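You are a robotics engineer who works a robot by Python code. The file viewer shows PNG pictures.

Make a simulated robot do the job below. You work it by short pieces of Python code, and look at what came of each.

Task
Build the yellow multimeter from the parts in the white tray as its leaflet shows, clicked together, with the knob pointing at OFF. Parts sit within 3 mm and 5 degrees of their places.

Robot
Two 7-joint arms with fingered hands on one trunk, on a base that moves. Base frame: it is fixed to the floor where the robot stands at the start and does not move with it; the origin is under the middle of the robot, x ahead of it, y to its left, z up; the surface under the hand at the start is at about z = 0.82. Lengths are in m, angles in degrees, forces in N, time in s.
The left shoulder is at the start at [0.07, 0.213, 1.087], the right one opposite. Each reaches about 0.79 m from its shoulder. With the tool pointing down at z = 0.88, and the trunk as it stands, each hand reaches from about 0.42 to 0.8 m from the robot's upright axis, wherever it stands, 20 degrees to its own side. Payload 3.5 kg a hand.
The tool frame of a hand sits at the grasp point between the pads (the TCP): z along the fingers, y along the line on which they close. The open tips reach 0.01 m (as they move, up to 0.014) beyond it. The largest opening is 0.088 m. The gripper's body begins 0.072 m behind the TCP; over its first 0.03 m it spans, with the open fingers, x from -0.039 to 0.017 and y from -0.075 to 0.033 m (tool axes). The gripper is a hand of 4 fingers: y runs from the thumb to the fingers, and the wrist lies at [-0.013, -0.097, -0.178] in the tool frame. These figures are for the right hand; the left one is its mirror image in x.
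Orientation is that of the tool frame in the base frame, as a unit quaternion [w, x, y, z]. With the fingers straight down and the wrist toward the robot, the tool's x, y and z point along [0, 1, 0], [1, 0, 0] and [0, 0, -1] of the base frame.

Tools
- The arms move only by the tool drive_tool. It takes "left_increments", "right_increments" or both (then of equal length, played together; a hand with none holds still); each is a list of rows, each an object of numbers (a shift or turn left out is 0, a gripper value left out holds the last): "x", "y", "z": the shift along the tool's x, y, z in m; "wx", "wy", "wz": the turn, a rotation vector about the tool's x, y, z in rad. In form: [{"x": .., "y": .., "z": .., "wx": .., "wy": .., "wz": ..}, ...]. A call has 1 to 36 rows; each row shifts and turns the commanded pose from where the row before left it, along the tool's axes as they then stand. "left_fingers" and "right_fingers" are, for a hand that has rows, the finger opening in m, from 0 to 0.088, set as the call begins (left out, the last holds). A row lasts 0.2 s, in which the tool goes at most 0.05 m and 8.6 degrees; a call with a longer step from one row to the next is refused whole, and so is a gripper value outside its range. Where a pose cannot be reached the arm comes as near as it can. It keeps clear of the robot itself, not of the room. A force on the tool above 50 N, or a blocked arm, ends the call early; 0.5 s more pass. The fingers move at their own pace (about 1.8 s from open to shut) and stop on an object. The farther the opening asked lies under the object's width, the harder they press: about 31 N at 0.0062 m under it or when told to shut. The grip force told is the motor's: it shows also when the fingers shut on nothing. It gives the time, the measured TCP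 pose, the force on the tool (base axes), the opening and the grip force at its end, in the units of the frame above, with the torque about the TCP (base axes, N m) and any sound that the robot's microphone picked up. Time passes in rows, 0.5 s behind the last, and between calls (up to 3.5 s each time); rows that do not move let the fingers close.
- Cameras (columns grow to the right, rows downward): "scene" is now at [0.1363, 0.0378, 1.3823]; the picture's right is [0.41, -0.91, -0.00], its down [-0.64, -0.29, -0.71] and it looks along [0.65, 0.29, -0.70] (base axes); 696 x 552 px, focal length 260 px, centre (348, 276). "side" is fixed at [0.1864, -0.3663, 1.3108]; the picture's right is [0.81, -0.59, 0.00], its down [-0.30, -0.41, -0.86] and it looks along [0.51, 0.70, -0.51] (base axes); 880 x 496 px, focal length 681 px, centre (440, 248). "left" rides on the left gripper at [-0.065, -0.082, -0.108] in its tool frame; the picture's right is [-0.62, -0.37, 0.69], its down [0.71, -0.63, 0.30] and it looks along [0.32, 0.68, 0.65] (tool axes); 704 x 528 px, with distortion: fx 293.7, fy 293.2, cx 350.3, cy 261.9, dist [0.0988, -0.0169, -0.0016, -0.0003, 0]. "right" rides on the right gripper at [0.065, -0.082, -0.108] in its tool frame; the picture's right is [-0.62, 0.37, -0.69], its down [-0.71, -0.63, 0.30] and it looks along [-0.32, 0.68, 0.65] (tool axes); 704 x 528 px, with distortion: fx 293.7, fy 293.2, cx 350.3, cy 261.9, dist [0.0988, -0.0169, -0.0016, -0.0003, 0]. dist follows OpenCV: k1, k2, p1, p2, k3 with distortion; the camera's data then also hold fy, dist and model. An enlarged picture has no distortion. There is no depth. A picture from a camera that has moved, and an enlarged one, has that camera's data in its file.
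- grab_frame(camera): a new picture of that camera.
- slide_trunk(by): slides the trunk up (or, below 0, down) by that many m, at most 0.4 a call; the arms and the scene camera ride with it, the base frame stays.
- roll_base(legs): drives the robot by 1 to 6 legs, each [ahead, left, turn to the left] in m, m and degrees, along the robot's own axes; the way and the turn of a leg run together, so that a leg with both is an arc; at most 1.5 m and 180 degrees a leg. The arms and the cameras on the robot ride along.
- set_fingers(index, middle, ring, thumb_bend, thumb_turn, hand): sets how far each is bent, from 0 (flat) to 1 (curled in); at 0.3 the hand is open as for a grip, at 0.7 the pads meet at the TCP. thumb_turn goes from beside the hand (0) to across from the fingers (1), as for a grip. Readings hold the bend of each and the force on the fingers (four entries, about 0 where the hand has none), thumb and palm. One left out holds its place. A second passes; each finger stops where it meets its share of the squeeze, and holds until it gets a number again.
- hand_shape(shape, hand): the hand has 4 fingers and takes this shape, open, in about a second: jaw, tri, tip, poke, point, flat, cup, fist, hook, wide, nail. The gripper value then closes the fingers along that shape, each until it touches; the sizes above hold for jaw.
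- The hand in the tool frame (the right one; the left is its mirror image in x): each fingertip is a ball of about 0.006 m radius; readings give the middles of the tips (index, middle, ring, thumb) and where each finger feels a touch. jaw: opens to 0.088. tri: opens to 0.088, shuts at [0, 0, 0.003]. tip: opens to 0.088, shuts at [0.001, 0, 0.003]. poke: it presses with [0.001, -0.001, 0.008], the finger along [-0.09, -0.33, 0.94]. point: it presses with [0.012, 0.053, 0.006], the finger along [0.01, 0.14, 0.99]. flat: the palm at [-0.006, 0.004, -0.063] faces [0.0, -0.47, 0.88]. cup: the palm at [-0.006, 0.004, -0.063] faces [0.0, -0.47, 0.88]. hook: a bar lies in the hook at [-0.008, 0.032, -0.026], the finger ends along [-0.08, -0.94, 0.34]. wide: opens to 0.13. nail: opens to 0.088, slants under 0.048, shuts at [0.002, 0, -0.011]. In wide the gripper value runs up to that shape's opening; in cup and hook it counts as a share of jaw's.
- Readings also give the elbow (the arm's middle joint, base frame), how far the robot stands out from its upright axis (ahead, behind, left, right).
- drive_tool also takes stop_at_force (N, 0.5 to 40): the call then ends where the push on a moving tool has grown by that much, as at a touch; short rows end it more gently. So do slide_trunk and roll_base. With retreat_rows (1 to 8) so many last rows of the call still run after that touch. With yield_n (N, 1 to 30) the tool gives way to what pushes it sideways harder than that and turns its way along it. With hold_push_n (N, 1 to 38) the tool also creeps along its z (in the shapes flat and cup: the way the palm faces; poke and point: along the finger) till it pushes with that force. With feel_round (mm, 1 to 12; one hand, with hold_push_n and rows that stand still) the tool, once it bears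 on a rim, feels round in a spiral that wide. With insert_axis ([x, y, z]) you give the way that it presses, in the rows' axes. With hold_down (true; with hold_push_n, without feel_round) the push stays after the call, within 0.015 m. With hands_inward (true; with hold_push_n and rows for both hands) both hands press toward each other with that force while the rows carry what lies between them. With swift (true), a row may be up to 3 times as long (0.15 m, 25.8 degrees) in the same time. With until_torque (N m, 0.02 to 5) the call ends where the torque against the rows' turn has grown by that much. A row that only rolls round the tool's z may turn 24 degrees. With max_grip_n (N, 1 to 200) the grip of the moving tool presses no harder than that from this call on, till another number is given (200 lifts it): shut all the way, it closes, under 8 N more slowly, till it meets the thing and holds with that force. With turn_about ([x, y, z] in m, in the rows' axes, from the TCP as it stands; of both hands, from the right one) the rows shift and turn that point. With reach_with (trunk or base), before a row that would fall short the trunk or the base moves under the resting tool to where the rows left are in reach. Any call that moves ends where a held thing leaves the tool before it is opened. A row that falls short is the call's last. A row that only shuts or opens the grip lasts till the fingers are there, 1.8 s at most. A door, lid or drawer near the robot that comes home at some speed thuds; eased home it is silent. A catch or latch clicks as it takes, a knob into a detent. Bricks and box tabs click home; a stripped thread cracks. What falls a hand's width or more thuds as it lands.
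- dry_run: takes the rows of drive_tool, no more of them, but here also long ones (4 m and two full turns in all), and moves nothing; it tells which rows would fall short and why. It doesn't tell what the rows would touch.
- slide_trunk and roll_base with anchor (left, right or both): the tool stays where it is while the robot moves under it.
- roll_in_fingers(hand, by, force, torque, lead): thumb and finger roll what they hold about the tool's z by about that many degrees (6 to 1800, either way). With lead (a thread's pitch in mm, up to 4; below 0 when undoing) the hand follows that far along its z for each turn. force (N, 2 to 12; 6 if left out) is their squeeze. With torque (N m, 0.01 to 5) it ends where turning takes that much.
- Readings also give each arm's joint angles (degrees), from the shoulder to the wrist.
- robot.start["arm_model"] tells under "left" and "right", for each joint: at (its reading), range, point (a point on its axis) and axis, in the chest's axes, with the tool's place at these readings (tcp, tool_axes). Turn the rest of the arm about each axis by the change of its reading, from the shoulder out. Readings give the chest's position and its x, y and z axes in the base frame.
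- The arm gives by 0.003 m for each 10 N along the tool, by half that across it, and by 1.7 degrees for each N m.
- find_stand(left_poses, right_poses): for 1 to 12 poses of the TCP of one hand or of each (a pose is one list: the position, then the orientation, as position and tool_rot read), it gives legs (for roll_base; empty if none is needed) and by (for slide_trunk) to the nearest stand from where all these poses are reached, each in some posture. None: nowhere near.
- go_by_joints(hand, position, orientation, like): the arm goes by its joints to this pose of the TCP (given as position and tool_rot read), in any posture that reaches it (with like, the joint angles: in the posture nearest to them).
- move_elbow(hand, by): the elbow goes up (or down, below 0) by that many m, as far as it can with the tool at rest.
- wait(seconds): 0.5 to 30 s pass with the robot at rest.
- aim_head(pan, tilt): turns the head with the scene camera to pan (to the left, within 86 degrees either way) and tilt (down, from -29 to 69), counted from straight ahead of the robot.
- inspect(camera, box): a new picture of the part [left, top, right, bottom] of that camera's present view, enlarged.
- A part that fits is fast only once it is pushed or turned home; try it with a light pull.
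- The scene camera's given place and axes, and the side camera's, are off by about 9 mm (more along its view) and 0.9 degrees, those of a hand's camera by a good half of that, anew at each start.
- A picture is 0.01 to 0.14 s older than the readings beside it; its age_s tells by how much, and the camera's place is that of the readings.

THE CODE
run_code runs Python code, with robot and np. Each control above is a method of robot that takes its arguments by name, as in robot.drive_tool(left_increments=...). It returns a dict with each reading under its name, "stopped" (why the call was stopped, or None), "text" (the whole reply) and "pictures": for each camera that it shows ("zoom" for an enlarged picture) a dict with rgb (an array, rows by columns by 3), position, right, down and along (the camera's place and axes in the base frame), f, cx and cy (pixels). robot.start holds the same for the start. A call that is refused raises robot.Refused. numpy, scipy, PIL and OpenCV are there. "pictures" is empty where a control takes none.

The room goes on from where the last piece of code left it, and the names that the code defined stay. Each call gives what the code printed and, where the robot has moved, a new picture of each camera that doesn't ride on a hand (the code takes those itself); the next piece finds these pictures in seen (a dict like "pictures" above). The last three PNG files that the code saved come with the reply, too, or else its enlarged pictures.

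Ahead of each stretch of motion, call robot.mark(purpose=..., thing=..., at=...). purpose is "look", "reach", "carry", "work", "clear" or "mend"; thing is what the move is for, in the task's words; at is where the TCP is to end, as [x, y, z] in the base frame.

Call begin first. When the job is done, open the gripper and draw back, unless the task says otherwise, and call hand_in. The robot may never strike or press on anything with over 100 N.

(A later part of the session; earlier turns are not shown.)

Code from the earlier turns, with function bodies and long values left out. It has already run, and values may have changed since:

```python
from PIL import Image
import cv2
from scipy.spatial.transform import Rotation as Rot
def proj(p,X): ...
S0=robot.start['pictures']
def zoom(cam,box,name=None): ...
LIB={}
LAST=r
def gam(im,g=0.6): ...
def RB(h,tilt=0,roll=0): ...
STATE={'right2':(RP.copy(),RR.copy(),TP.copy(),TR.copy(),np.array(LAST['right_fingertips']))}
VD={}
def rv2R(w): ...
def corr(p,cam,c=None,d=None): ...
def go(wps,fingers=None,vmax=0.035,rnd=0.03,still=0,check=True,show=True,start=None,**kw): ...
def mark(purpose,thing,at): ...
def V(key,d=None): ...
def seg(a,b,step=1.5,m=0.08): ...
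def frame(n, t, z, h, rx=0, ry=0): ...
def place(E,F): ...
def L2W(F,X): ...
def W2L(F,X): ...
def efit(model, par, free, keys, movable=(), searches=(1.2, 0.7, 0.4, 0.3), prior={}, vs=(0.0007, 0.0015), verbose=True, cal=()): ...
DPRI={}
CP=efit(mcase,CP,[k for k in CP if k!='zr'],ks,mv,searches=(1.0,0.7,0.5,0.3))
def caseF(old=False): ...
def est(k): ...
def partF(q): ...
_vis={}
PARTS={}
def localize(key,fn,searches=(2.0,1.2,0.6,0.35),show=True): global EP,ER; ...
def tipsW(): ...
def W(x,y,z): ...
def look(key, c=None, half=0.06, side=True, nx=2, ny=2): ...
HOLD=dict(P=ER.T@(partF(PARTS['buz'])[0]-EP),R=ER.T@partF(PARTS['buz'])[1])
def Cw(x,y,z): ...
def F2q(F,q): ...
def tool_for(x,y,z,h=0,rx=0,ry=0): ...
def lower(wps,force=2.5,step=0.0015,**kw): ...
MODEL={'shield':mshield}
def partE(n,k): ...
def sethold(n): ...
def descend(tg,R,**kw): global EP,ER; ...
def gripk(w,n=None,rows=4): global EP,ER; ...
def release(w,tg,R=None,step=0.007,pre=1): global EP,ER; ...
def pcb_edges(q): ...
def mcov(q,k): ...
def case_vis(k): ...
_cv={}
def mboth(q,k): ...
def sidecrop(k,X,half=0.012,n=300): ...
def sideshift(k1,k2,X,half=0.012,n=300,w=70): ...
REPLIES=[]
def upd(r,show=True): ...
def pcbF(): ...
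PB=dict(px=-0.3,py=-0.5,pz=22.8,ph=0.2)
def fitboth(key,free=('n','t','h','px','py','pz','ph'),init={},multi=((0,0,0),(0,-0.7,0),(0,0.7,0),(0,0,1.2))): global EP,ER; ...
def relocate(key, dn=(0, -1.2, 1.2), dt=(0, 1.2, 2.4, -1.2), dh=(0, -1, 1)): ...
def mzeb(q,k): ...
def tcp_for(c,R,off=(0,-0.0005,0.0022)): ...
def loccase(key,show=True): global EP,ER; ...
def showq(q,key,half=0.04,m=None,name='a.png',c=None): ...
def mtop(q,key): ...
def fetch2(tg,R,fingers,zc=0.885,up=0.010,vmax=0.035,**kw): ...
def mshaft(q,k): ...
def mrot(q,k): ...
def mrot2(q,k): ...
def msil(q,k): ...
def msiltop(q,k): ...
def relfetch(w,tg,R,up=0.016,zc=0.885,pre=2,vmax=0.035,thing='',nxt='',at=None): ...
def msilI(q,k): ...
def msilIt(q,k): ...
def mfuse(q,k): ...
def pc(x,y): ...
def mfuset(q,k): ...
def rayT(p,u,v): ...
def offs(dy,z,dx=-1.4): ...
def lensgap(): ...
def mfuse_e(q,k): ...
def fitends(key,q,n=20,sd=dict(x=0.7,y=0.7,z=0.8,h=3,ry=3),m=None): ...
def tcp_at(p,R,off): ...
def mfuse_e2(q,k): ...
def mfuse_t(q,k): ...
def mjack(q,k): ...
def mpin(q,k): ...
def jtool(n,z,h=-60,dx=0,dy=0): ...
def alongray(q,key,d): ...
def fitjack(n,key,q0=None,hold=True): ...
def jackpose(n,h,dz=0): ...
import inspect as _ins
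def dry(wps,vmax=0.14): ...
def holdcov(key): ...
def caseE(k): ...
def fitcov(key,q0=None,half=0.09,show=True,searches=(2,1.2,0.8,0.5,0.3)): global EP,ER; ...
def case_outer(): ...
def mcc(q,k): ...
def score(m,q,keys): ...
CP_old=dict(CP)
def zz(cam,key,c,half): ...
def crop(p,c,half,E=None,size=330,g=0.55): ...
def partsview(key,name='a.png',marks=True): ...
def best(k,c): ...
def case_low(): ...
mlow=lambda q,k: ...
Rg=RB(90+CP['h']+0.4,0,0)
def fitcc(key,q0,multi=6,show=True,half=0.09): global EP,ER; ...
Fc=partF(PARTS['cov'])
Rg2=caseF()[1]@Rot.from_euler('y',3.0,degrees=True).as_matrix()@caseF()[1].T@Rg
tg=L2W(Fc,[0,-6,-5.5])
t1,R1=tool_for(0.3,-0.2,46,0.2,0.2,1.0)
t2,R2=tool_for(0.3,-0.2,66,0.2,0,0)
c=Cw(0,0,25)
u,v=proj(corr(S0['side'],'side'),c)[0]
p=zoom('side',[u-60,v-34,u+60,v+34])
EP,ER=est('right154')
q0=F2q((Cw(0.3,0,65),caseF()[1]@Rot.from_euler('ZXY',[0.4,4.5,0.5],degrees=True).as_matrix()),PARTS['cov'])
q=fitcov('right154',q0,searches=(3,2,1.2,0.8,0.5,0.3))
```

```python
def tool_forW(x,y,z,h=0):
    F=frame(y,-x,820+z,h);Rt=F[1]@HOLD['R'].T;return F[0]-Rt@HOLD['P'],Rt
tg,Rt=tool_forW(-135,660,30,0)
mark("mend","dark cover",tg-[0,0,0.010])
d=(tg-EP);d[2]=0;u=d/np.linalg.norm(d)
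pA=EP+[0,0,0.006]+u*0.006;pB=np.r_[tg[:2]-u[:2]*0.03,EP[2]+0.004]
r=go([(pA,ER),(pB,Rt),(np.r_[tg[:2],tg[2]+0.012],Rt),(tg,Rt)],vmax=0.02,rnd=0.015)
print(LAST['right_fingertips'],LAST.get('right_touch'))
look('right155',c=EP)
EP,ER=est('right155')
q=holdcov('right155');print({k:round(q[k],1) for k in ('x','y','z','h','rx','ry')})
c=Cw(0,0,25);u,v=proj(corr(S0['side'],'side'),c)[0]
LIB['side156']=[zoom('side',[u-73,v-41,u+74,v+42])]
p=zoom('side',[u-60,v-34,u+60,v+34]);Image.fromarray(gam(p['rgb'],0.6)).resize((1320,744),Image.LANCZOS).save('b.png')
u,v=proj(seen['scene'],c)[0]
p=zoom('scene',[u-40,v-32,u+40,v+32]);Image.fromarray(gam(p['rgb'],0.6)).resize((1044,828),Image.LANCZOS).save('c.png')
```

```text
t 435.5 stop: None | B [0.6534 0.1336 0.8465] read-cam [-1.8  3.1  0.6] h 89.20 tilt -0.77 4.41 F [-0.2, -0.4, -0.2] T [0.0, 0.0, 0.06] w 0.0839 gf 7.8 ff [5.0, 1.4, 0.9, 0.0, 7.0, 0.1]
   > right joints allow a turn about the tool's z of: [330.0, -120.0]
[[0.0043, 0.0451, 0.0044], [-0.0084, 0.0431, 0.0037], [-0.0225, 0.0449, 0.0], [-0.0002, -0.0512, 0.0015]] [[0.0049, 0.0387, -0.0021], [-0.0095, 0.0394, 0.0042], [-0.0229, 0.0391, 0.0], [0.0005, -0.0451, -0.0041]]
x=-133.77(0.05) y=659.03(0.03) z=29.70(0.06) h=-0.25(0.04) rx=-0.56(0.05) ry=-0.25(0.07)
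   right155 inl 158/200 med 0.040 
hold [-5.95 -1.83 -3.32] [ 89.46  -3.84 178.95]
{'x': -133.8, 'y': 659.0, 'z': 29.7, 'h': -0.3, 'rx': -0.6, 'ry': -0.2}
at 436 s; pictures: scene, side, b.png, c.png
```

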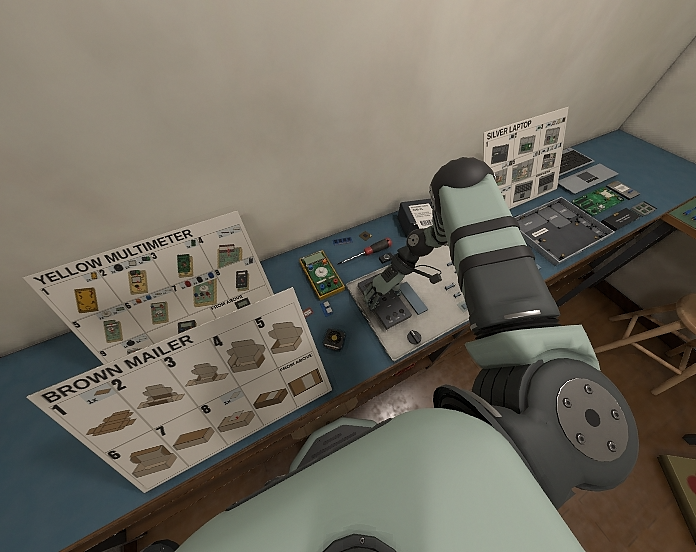

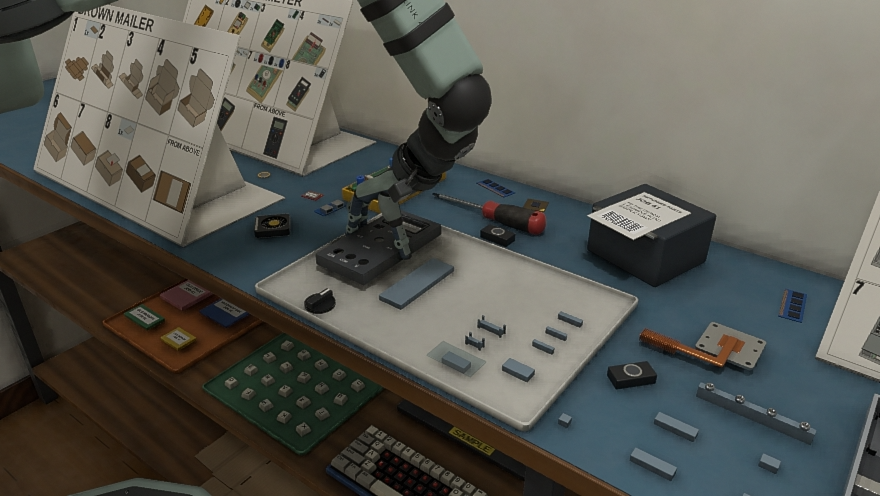

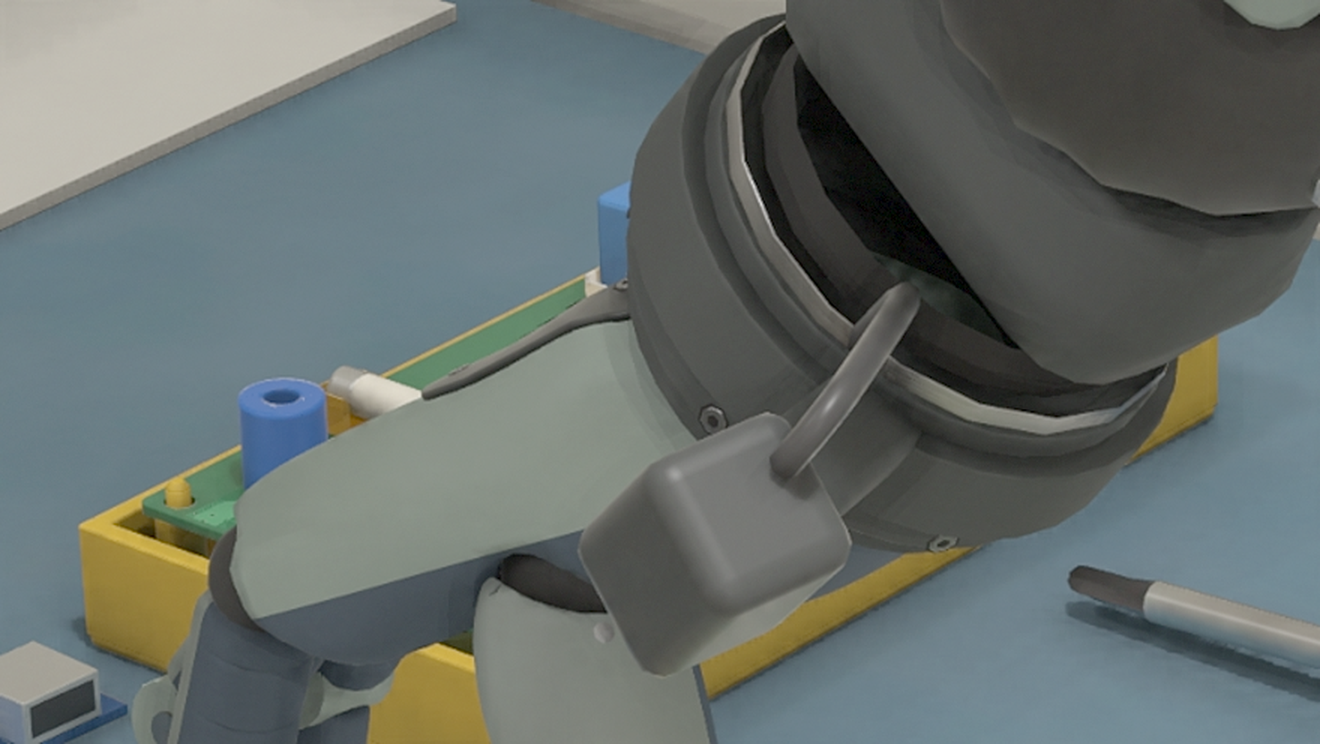

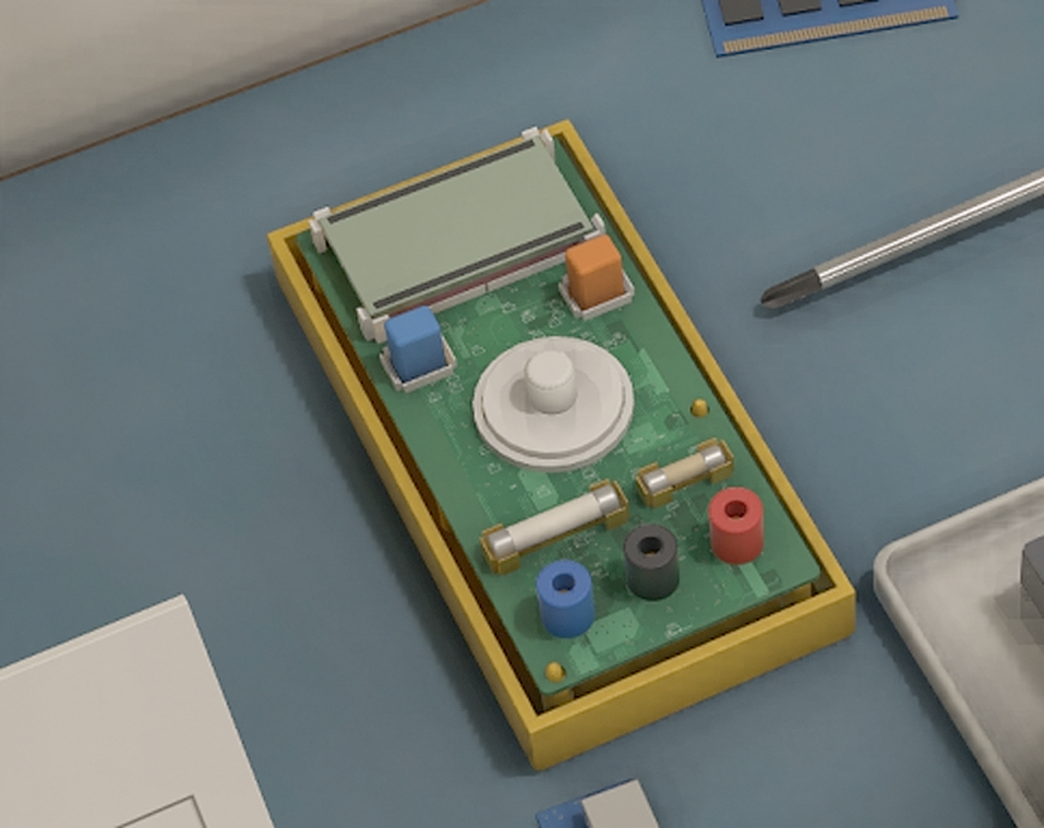

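```python
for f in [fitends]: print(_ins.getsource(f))
print(PARTS['flong'],PARTS['fshort'],MODEL.keys())
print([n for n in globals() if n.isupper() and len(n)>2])
for r in REPLIES[58:86]: print(r['clock'],r['right_shape'],r['right_grip_width'],r['right_gripper_force'],W2L(frame(CP_old['n'],CP_old['t'],820,CP_old['h']),np.array(r['right_position'])).round(1),r['right_contact_force'],'snap' in r['text'],str(r['stopped'])[:30])
rows=[]
Fo=frame(835.75,262.45,820,-2.12)
for k,F in (('side122',frame(CP_old['n'],CP_old['t'],820,CP_old['h'])),('side156',caseF())):
    row=[]
    for x in (-28,):
        c=L2W(F,[x,-35,28]);E=place(np.vstack([seg((-40,-35,27),(0,-35,27),20)]),F);row.append(crop(best(k,c),c,0.016,E,size=600))
    rows.append(np.hstack(row))
Image.fromarray(np.hstack(rows)).save('a.png')
```

```text
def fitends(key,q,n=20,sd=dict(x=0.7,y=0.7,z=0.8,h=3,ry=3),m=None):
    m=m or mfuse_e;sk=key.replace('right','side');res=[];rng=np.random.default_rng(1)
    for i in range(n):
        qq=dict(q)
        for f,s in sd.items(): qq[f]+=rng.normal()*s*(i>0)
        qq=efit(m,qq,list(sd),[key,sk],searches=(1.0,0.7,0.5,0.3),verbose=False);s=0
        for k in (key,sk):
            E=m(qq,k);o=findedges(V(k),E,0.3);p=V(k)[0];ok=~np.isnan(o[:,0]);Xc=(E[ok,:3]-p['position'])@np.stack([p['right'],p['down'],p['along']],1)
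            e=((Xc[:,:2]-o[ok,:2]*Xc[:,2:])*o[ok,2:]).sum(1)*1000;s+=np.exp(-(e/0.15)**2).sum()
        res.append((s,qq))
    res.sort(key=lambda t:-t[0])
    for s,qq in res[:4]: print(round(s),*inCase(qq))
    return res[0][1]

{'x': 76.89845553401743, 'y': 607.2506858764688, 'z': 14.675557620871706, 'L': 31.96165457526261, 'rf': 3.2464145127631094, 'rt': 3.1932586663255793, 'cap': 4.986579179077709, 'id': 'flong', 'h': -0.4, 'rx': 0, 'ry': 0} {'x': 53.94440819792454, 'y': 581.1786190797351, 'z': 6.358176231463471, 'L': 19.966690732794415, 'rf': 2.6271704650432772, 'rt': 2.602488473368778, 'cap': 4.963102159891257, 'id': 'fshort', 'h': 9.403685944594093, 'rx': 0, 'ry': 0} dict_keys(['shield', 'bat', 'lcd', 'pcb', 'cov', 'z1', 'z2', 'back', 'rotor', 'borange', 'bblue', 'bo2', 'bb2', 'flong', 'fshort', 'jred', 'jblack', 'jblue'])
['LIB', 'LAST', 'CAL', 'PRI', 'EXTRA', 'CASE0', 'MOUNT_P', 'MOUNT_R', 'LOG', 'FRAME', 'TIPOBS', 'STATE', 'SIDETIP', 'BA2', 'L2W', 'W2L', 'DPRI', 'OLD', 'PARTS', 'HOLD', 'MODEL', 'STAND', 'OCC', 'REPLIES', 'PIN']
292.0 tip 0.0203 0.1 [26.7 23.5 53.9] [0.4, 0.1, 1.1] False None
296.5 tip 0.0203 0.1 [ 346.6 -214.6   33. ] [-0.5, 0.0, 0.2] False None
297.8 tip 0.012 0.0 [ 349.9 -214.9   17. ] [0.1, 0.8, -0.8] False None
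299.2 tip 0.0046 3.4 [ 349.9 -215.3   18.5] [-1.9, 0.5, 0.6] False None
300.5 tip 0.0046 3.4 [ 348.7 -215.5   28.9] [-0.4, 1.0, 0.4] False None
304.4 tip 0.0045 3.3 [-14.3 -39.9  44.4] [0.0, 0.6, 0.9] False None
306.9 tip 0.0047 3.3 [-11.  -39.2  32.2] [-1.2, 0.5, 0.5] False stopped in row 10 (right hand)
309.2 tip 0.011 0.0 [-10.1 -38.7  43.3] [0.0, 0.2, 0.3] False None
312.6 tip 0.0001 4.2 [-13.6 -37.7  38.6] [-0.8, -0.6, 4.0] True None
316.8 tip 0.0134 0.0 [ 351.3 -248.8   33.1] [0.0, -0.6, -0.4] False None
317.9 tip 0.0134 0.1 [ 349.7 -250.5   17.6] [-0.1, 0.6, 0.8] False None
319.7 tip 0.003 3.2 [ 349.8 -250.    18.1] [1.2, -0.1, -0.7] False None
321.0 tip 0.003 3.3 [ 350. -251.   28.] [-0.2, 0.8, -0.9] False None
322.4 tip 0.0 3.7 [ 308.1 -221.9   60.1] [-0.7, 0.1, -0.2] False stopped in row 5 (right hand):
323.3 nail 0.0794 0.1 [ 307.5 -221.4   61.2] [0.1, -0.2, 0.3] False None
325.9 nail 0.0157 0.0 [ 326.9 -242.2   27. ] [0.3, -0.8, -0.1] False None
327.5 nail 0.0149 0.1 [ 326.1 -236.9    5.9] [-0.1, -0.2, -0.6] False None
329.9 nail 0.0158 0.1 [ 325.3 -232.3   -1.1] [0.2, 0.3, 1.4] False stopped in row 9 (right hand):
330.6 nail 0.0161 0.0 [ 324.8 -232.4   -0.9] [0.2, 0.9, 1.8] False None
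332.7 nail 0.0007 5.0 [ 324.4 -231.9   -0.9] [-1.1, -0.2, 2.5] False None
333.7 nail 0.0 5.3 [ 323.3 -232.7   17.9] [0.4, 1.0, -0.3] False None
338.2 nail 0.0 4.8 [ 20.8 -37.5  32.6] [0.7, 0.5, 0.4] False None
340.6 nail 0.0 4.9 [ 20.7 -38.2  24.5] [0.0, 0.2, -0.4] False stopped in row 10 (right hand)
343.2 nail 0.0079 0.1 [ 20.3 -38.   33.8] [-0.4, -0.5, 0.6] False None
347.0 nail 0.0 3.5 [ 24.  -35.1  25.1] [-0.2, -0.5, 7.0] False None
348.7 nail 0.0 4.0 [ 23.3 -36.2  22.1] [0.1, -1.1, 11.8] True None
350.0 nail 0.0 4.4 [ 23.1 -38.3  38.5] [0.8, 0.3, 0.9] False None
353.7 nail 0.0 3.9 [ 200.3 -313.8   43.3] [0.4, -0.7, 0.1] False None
at 436 s; pictures: a.png
```

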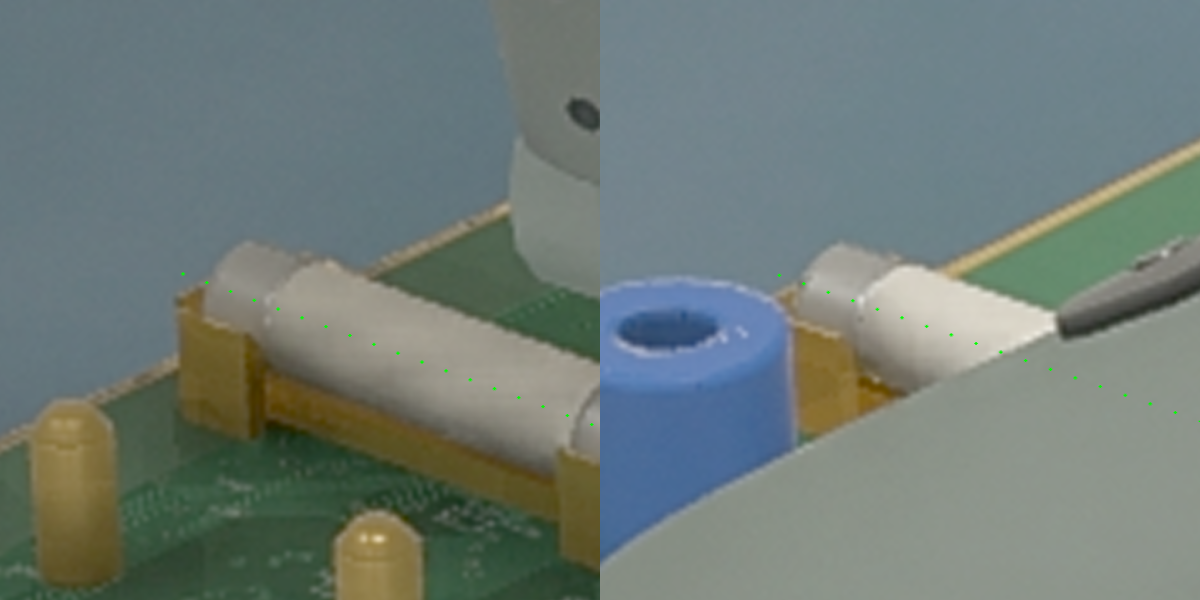

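```python
def fitlow(k,cp):
    qq=efit(mlow,dict(n=cp['n'],t=cp['t'],h=cp['h']),['n','t','h'],[k],searches=(1.0,0.6,0.4,0.3));return frame(qq['n'],qq['t'],820,qq['h'])
F147=fitlow('side147',CP_old);F154=fitlow('side154',CP)
def crop2(p,F,c,half,size=330,g=0.5):
    # affine crop whose axes follow the case frame, so before/after line up
    return crop(p,L2W(F,c),half,None,size,g)
pts=[(-21.4,-59,25),(0.6,-59,25),(22.6,-59,27),(28,-36,27),(14,-3,25),(24,24,27),(31,-10,24),(-31,-72,24)]
A=[crop2(best('side147',L2W(F147,c)),F147,c,0.011) for c in pts];Bb=[crop2(best('side154',L2W(F154,c)),F154,c,0.011) for c in pts]
def anag(a,b):
    ga=cv2.cvtColor(a,cv2.COLOR_RGB2GRAY);gb=cv2.cvtColor(b,cv2.COLOR_RGB2GRAY);return np.dstack([ga,gb,gb])
Image.fromarray(np.vstack([np.hstack(A[:4]),np.hstack(Bb[:4]),np.hstack([anag(a,b) for a,b in zip(A[:4],Bb[:4])])])).save('a.png')
Image.fromarray(np.vstack([np.hstack(A[4:]),np.hstack(Bb[4:]),np.hstack([anag(a,b) for a,b in zip(A[4:],Bb[4:])])])).save('b.png')
```

```text
n=835.71(0.07) t=262.46(0.06) h=-2.12(0.07)
   side147 inl 139/182 med 0.082 
n=836.17(0.06) t=254.77(0.05) h=-0.55(0.05)
   side154 inl 151/182 med 0.071
at 436 s; pictures: a.png, b.png
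```

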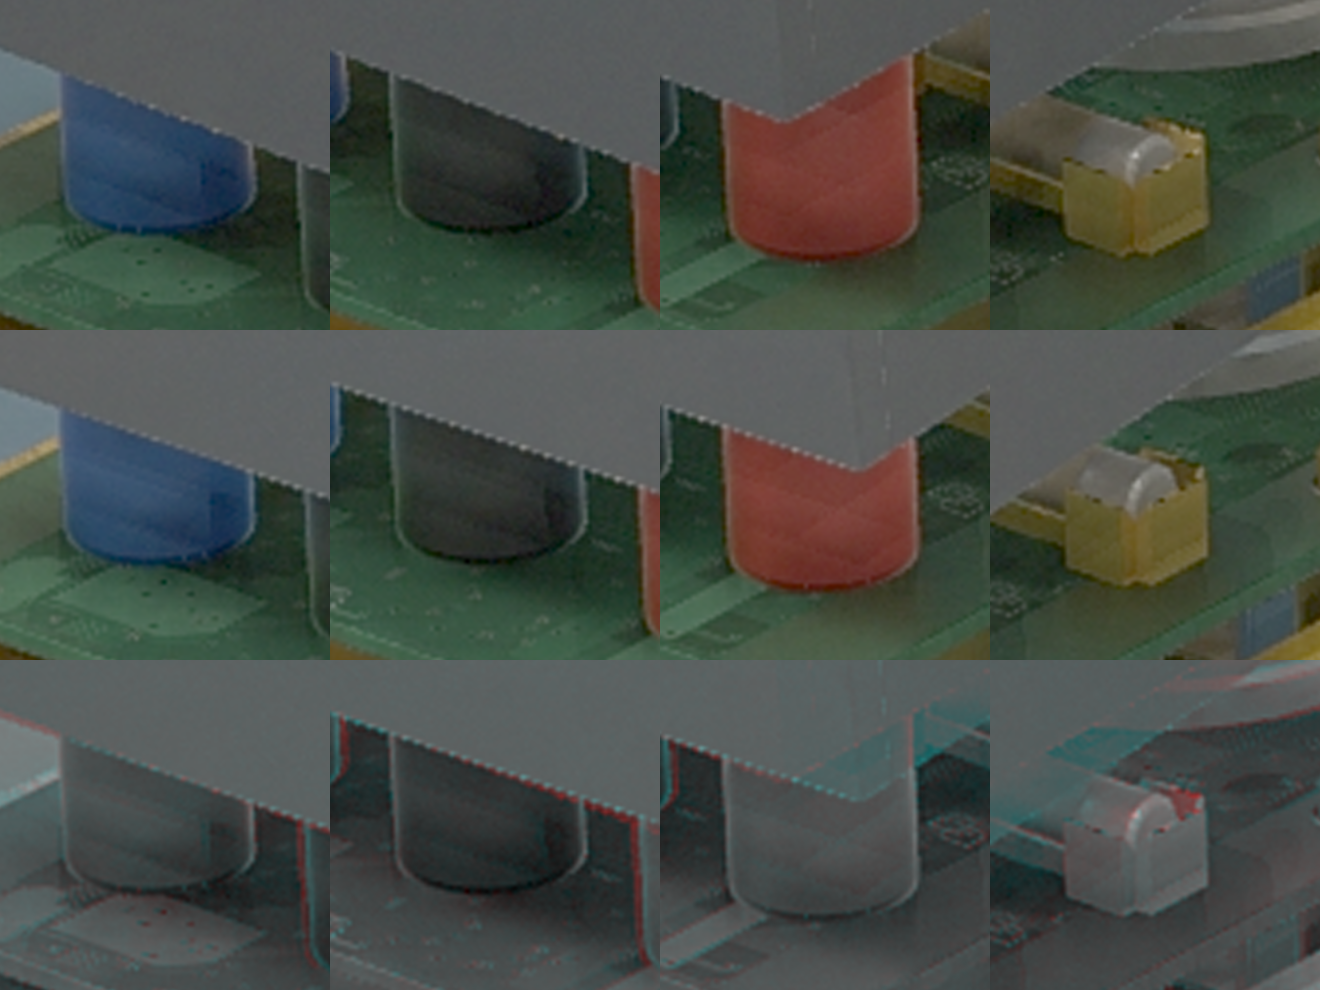

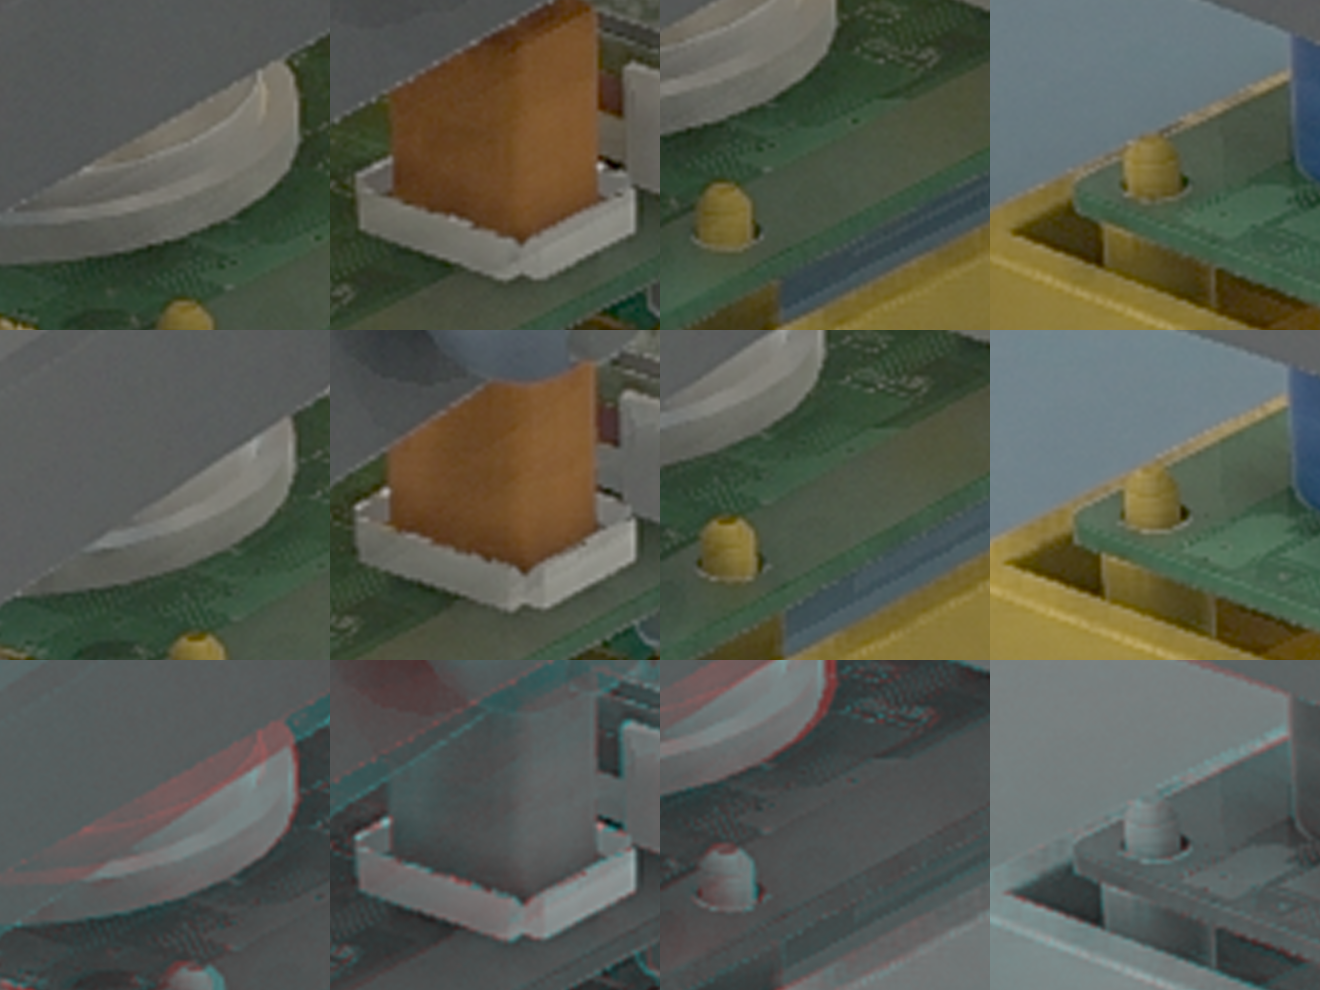

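```python
tg,Rt=tool_forW(-134.5,659.5,18.5,0)
r=lower([(tg,Rt)],force=2.5,step=0.002)
mark("mend","dark cover",EP+[0,0,0.03])
release(0.098,EP+[0,0,0.030],pre=3,step=0.010)
P,R=EP,ER; upd(robot.hand_shape(shape='tip',hand='right')); EP,ER=P,R
look('right157',c=W(-135,660,20))
q=efit(mcov,dict(PARTS['cov'],x=-134.5,y=659.5,z=20.2,h=0,rx=0,ry=0),['x','y','h'],['side157'],searches=(3,2,1.2,0.6,0.35))
PARTS['cov'].update({k:q[k] for k in ('x','y','z','h','rx','ry')})
localize('right157',lambda k:partE('cov',k),searches=(3,2,1.2,0.6,0.35))
showq(PARTS['cov'],'right157',0.09)
for r in REPLIES[46:59]: print(r['clock'],r['right_shape'],r['right_grip_width'],r['right_gripper_force'],W2L(frame(CP_old['n'],CP_old['t'],820,CP_old['h']),np.array(r['right_position'])).round(1),r['right_tool_rot'],r['right_contact_force'],'snap' in r['text'],str(r['stopped'])[:30])
```

```text
t 437.7 stop: stopped in row 8 (right hand): the force on the tool changed by as much as was asked; the commanded pose now lies on the row's line, as far along as the tool got | B [0.6528 0.1355 0.8376] read-cam [-2.4 -0.3  0.1] h 89.17 tilt -1.03 3.77 F [0.2, -0.8, 0.2] T [0.02, -0.01, 0.01] w 0.0834 gf 7.8 ff [5.0, 1.2, 0.9, 0.0, 7.4, 0.0]
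   > right joints allow a turn about the tool's z of: [330.0, -120.0]
   > stopped in row 8 (right hand): the force on the tool changed by as much as was asked; the commanded pose now lies on the row's line, as far along as the tool got
t 441.0 stop: None | B [0.654  0.1363 0.8663] read-cam [-1.5  0.8  0.4] h 89.13 tilt -1.04 3.75 F [-0.5, -0.3, -0.1] T [0.02, -0.02, -0.01] w 0.0973 gf 0.1 ff [0.1, 0.1, 0.1, 0.0, 0.0, 0.1]
   > right joints allow a turn about the tool's z of: [330.0, -110.0]
t 441.9 stop: None | B [0.654  0.1362 0.8662] read-cam [-1.5  0.8  0.3] h 89.15 tilt -1.04 3.78 F [-0.6, 0.0, 0.2] T [0.01, 0.0, -0.02] w 0.088 gf 0.0 ff [0.1, 0.1, 0.0, 0.1, 0.0, 0.0]
x=-133.12(0.05) y=659.63(0.05) h=0.22(0.06)
   side157 inl 183/200 med 0.047 

   right157 inl 167/200 med 0.049 (array([-0.5, -0.1,  0.5]), array([ 0.01, -0.06,  0.08]))
tool [-136.29  653.51   46.7 ] h 89.23 tilt -1.02 3.72 vs read [ 1.1 -0.8  0.2]
259.3 tip 0.0415 0.1 [ 0.5 52.2 47.9] [0.01, 0.6, 0.8, 0.0] [0.5, 0.2, 1.3] False None
263.9 tip 0.0264 0.1 [ 288.3 -144.2   34.4] [0.148, -0.151, 0.977, 0.02] [-0.5, -0.1, -0.3] False None
265.2 tip 0.0219 0.0 [ 285.4 -144.9   17.7] [0.144, -0.151, 0.978, 0.022] [-0.6, 0.2, 0.6] False None
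267.1 tip 0.0112 4.6 [ 285.4 -145.2   17.7] [0.144, -0.15, 0.978, 0.022] [-0.4, -0.4, -0.8] False None
271.1 tip 0.0112 3.6 [-25.5  24.4  48.4] [0.134, -0.109, 0.985, 0.019] [-0.6, 0.6, 0.9] False None
274.1 tip 0.0081 4.5 [-25.3  23.   36.9] [0.129, -0.103, 0.986, 0.02] [0.1, -1.8, 2.1] True stopped in row 11 (right hand)
276.4 tip 0.0205 0.1 [-24.3  23.5  53.3] [0.13, -0.103, 0.986, 0.02] [1.2, 0.0, 0.6] False None
280.3 tip 0.0205 0.0 [ 284.6 -183.2   36.4] [0.144, -0.147, 0.978, 0.022] [0.0, 0.3, -0.1] False None
281.6 tip 0.0205 0.1 [ 285.8 -183.2   19.8] [0.144, -0.147, 0.978, 0.022] [0.1, -0.4, 0.7] False None
283.2 tip 0.0109 3.8 [ 285.7 -183.3   18.6] [0.145, -0.147, 0.978, 0.022] [-0.2, -0.3, -0.4] False None
287.0 tip 0.0098 3.6 [26.4 22.7 47.1] [0.121, -0.101, 0.986, 0.051] [-0.5, 0.3, -0.6] False None
289.4 tip 0.0094 4.3 [25.6 23.  38.1] [0.12, -0.115, 0.984, 0.064] [-0.4, 1.4, -1.5] True stopped in row 9 (right hand):
292.0 tip 0.0203 0.1 [26.7 23.5 53.9] [0.12, -0.115, 0.984, 0.064] [0.4, 0.1, 1.1] False None
at 442 s; pictures: scene, side, a.png
```

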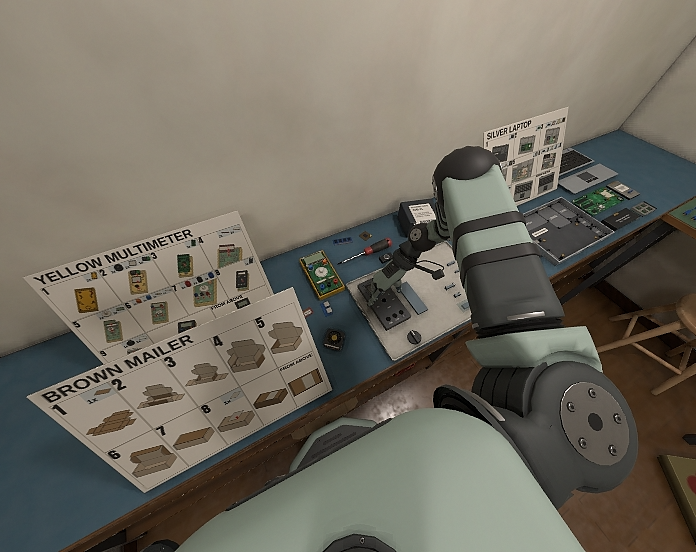

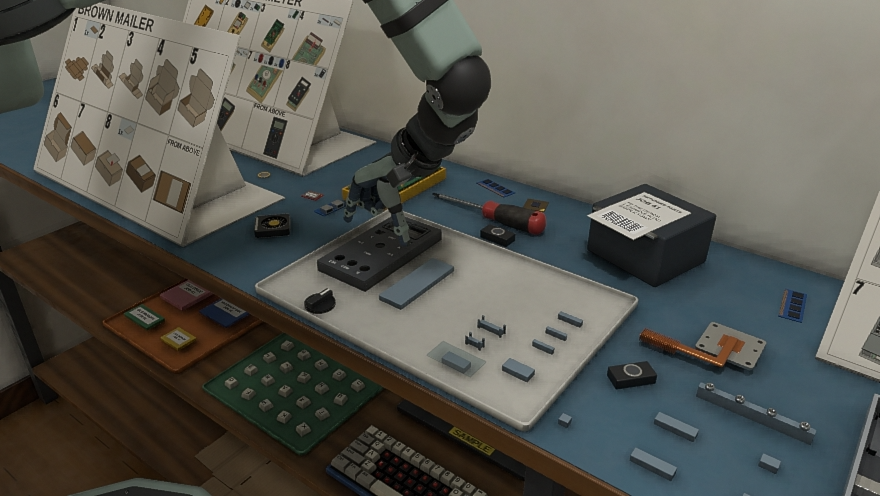

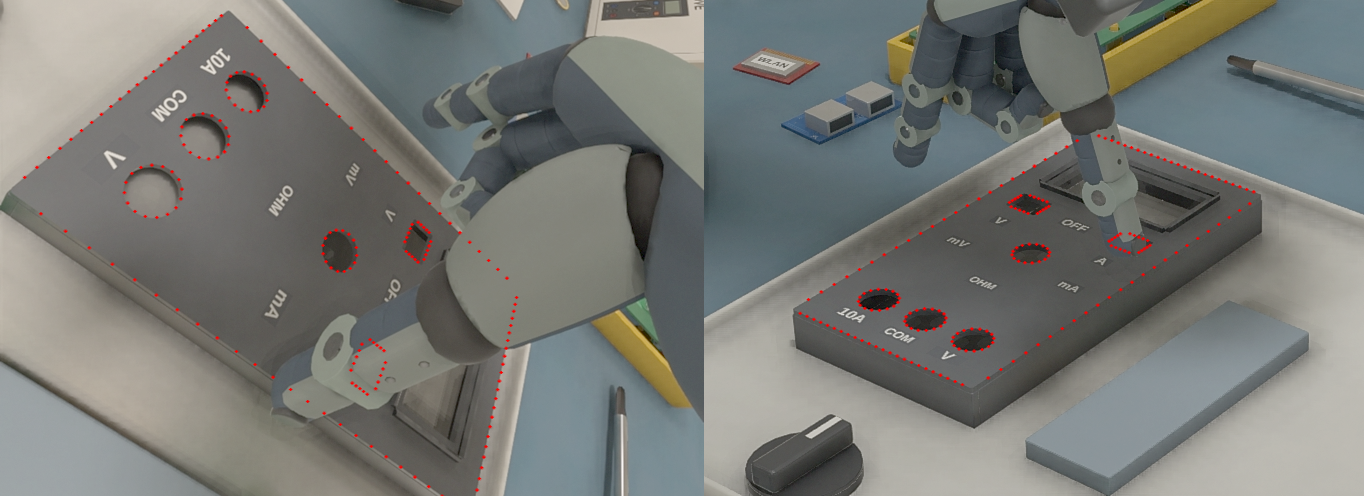

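```python
CP.update(n=836.17,t=254.77,h=-0.55)
Rb=RB(90+CP['h']+0.3,0,-15)
gb=tcp_at(Cw(24,24,37.0),Rb,(0,0,3))
mark("mend","orange button",gb)
r=fetch2(gb+[0,0,0.016],Rb,0.021,zc=0.885,up=0.003)
look('right158',c=Cw(0,10,30))
_cv.pop('right158',None)
loccase('right158')
F158=fitlow('side158',CP)
p=V('side158')[0];Image.fromarray(gam(p['rgb'],0.6)).resize((1408,794),Image.LANCZOS).save('a.png')
p=zz('right','right158',Cw(0,0,30),0.05);Image.fromarray(gam(p['rgb'],0.6)).resize((1056,792),Image.LANCZOS).save('b.png')
```

```text
t 444.1 stop: None | B [0.8576 0.2303 0.8763] read-cam [-0.   1.2  0.8] h 89.76 tilt -0.00 -14.74 F [0.5, 0.4, 0.4] T [0.02, 0.0, 0.0] w 0.0226 gf 0.0 ff [0.1, 0.0, 0.0, 0.1, 0.1, 0.0]
   > right joints allow a turn about the tool's z of: [180.0, -30.0]
score 238 tool in case [22.73 22.87 56.44] vs read [ 0.8  0.6 -0.7]
n=836.18(0.07) t=254.73(0.06) h=-0.58(0.06)
   side158 inl 135/182 med 0.076
at 444 s; pictures: scene, side, a.png, b.png
```

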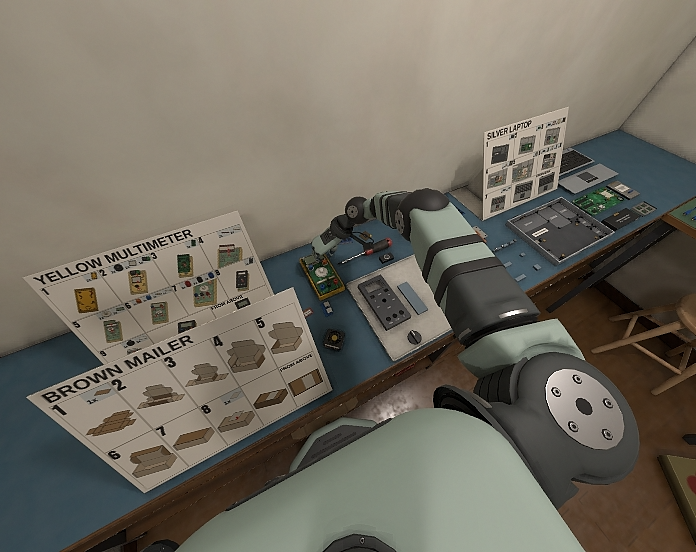

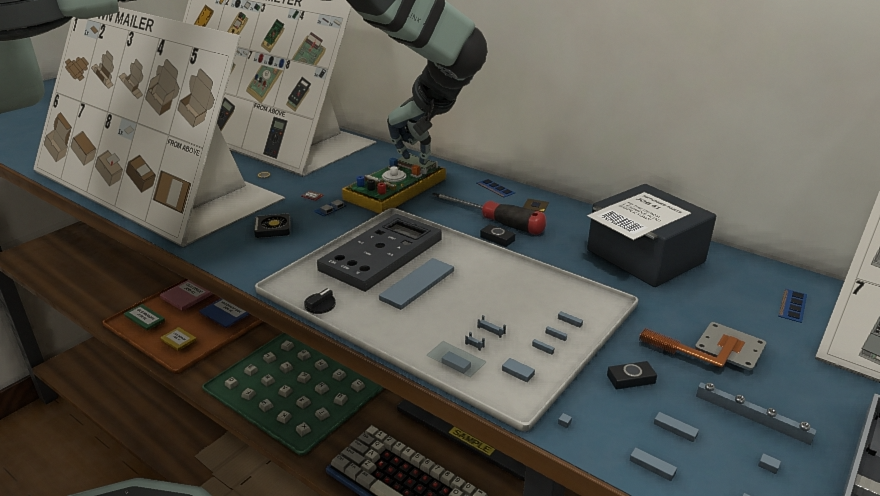

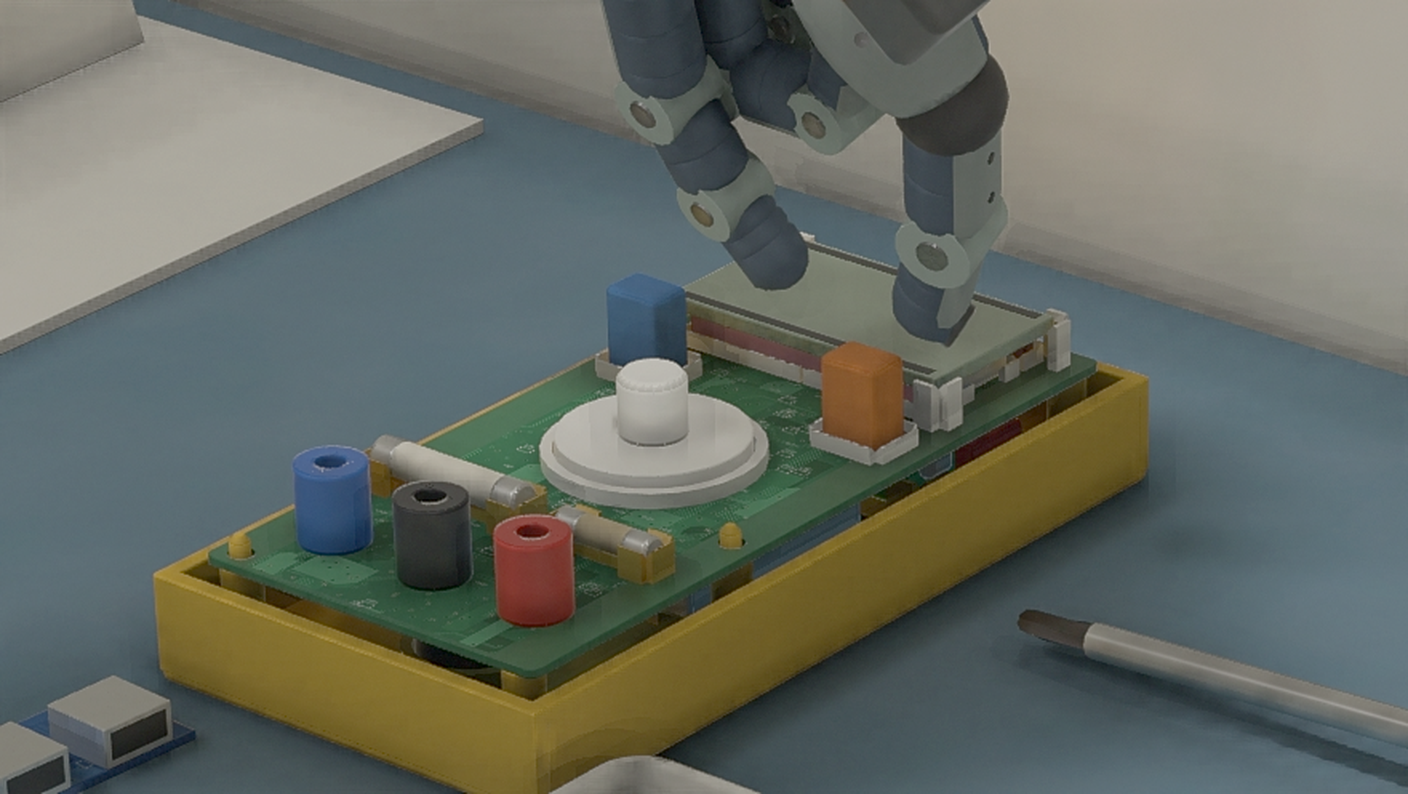

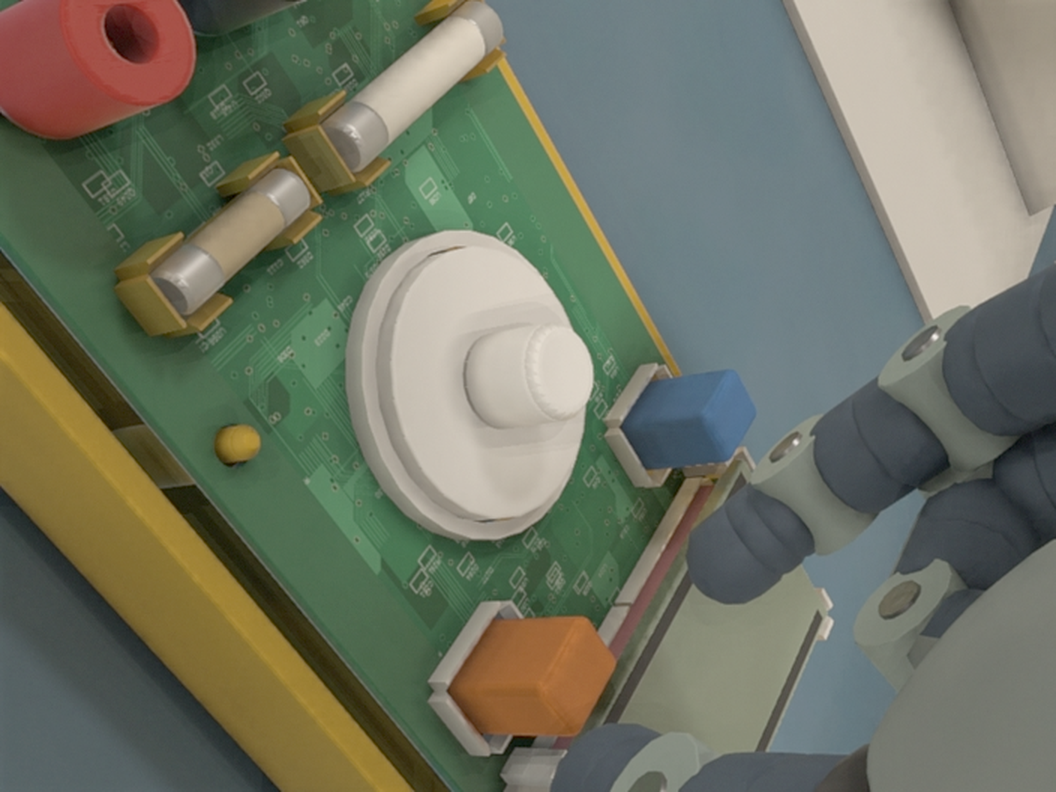

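```python
Fold=frame(CP_old['n'],CP_old['t'],820,CP_old['h'])
for k in STATE:
    p=W2L(Fold,STATE[k][0])
    if abs(p[0])<60 and abs(p[1])<90 and int(k[5:])>80: print(k,p.round(0),end='; ')
print()
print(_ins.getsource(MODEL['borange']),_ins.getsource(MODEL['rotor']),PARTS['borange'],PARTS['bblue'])
```

```text
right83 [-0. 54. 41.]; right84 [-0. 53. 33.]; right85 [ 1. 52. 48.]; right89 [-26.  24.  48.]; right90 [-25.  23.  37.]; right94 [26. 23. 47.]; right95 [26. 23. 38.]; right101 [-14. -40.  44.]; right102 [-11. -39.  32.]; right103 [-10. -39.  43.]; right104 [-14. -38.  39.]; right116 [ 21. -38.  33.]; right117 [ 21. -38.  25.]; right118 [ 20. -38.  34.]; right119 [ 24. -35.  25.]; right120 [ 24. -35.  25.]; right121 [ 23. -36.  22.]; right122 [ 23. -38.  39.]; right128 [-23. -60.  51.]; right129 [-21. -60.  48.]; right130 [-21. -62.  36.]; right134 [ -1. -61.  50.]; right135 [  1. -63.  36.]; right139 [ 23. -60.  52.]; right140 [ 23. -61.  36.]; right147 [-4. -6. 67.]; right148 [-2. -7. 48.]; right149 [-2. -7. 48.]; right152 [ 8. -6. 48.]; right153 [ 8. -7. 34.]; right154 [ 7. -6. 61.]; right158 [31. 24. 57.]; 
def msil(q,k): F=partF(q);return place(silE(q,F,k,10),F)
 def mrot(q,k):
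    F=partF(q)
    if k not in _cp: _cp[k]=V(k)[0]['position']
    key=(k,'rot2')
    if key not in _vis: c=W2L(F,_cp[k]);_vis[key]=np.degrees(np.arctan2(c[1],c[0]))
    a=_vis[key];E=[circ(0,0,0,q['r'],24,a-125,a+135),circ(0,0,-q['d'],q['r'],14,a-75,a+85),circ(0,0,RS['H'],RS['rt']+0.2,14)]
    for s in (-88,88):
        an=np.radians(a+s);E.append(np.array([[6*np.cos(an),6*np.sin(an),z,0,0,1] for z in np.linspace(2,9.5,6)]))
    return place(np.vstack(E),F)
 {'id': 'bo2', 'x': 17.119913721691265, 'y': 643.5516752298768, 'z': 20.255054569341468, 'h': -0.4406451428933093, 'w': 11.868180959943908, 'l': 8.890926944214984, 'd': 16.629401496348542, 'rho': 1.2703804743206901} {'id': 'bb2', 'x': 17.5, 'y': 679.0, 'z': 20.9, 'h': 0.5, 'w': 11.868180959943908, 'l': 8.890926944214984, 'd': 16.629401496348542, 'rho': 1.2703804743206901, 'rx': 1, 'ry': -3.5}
at 444 s; pictures: none, as the robot has not moved
```

```python
def relfit(key,cp):
    sk=key.replace('right','side');keys=[key,sk]
    Fc=frame(cp['n'],cp['t'],820,cp['h'])
    # board and case first
    def mb(q,k):
        Fc=frame(q['n'],q['t'],820,q['h']);Fp=(L2W(Fc,[q['px'],q['py'],q['pz']]),Fc[1]@rv2R(np.radians([0,0,q['ph']])))
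        if k not in _cv: _cv[k]=case_vis(k)
        return np.vstack([place(_cv[k],Fc),place(pcb_edges(PARTS['pcb']),Fp)])
    vd=VD[key].copy()
    qb=efit(mb,dict(n=cp['n'],t=cp['t'],h=cp['h'],**PB),['n','t','h','px','py','ph'],keys,[key],searches=(1.0,0.6,0.4,0.3),verbose=False)
    Fc=frame(qb['n'],qb['t'],820,qb['h']);print(key,{k:round(v,2) for k,v in qb.items()})
    res={}
    for n,m,c in (('bblue',msil,(-24,24,39.5)),('borange',msil,(24,24,39.5)),('rotor',MODEL['rotor'],(0,-3,27.9))):
        for kk in [k for k in _vis if k[0] in keys]: _vis.pop(kk)
        q=F2q((L2W(Fc,c),Fc[1]),PARTS[n]);fr=['x','y','z','rx','ry']+(['h'] if n!='rotor' else [])
        q=efit(m,q,fr,keys,searches=(0.8,0.6,0.4,0.3),verbose=False)
        F=partF(q);print('  ',n,W2L(Fc,F[0]).round(2),Rot.from_matrix(Fc[1].T@F[1]).as_euler('ZXY',degrees=True).round(2),round(score(m,q,keys)));res[n]=q
    return res
r158=relfit('right158',CP)
_=relfit('right95',CP_old);_=relfit('right94',CP_old)
```

```text
right158 {'n': 835.51, 't': 254.48, 'h': -0.51, 'px': -0.02, 'py': 0.08, 'pz': 22.96, 'ph': 0.28}
   bblue [-24.05  23.98  39.39] [0.11 1.28 1.82] 70
   borange [23.66 24.31 39.18] [1.12 1.76 0.78] 79
   rotor [ 0.09 -2.94 27.94] [ 0.    0.03 -0.09] 73
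right95 {'n': 835.31, 't': 262.48, 'h': -2.14, 'px': 0.04, 'py': 0.07, 'pz': 22.96, 'ph': 0.27}
   bblue [-23.88  23.74  39.63] [-2.24 -0.28 -0.54] 73
   borange [23.15 24.94 38.85] [1.8  3.28 2.22] 54
   rotor [ 0.05 -2.93 28.03] [-0.    0.42  0.4 ] 75
right94 {'n': 835.19, 't': 262.87, 'h': -2.12, 'px': 0.02, 'py': 0.09, 'pz': 22.96, 'ph': 0.25}
   bblue [-24.04  23.9   39.24] [1.92 3.51 3.71] 61
   borange [25.25 21.74 40.2 ] [ 3.28 10.48  4.98] 36
   rotor [ 0.06 -2.94 28.  ] [-0.    0.31  0.34] 72
at 444 s; pictures: none, as the robot has not moved
```

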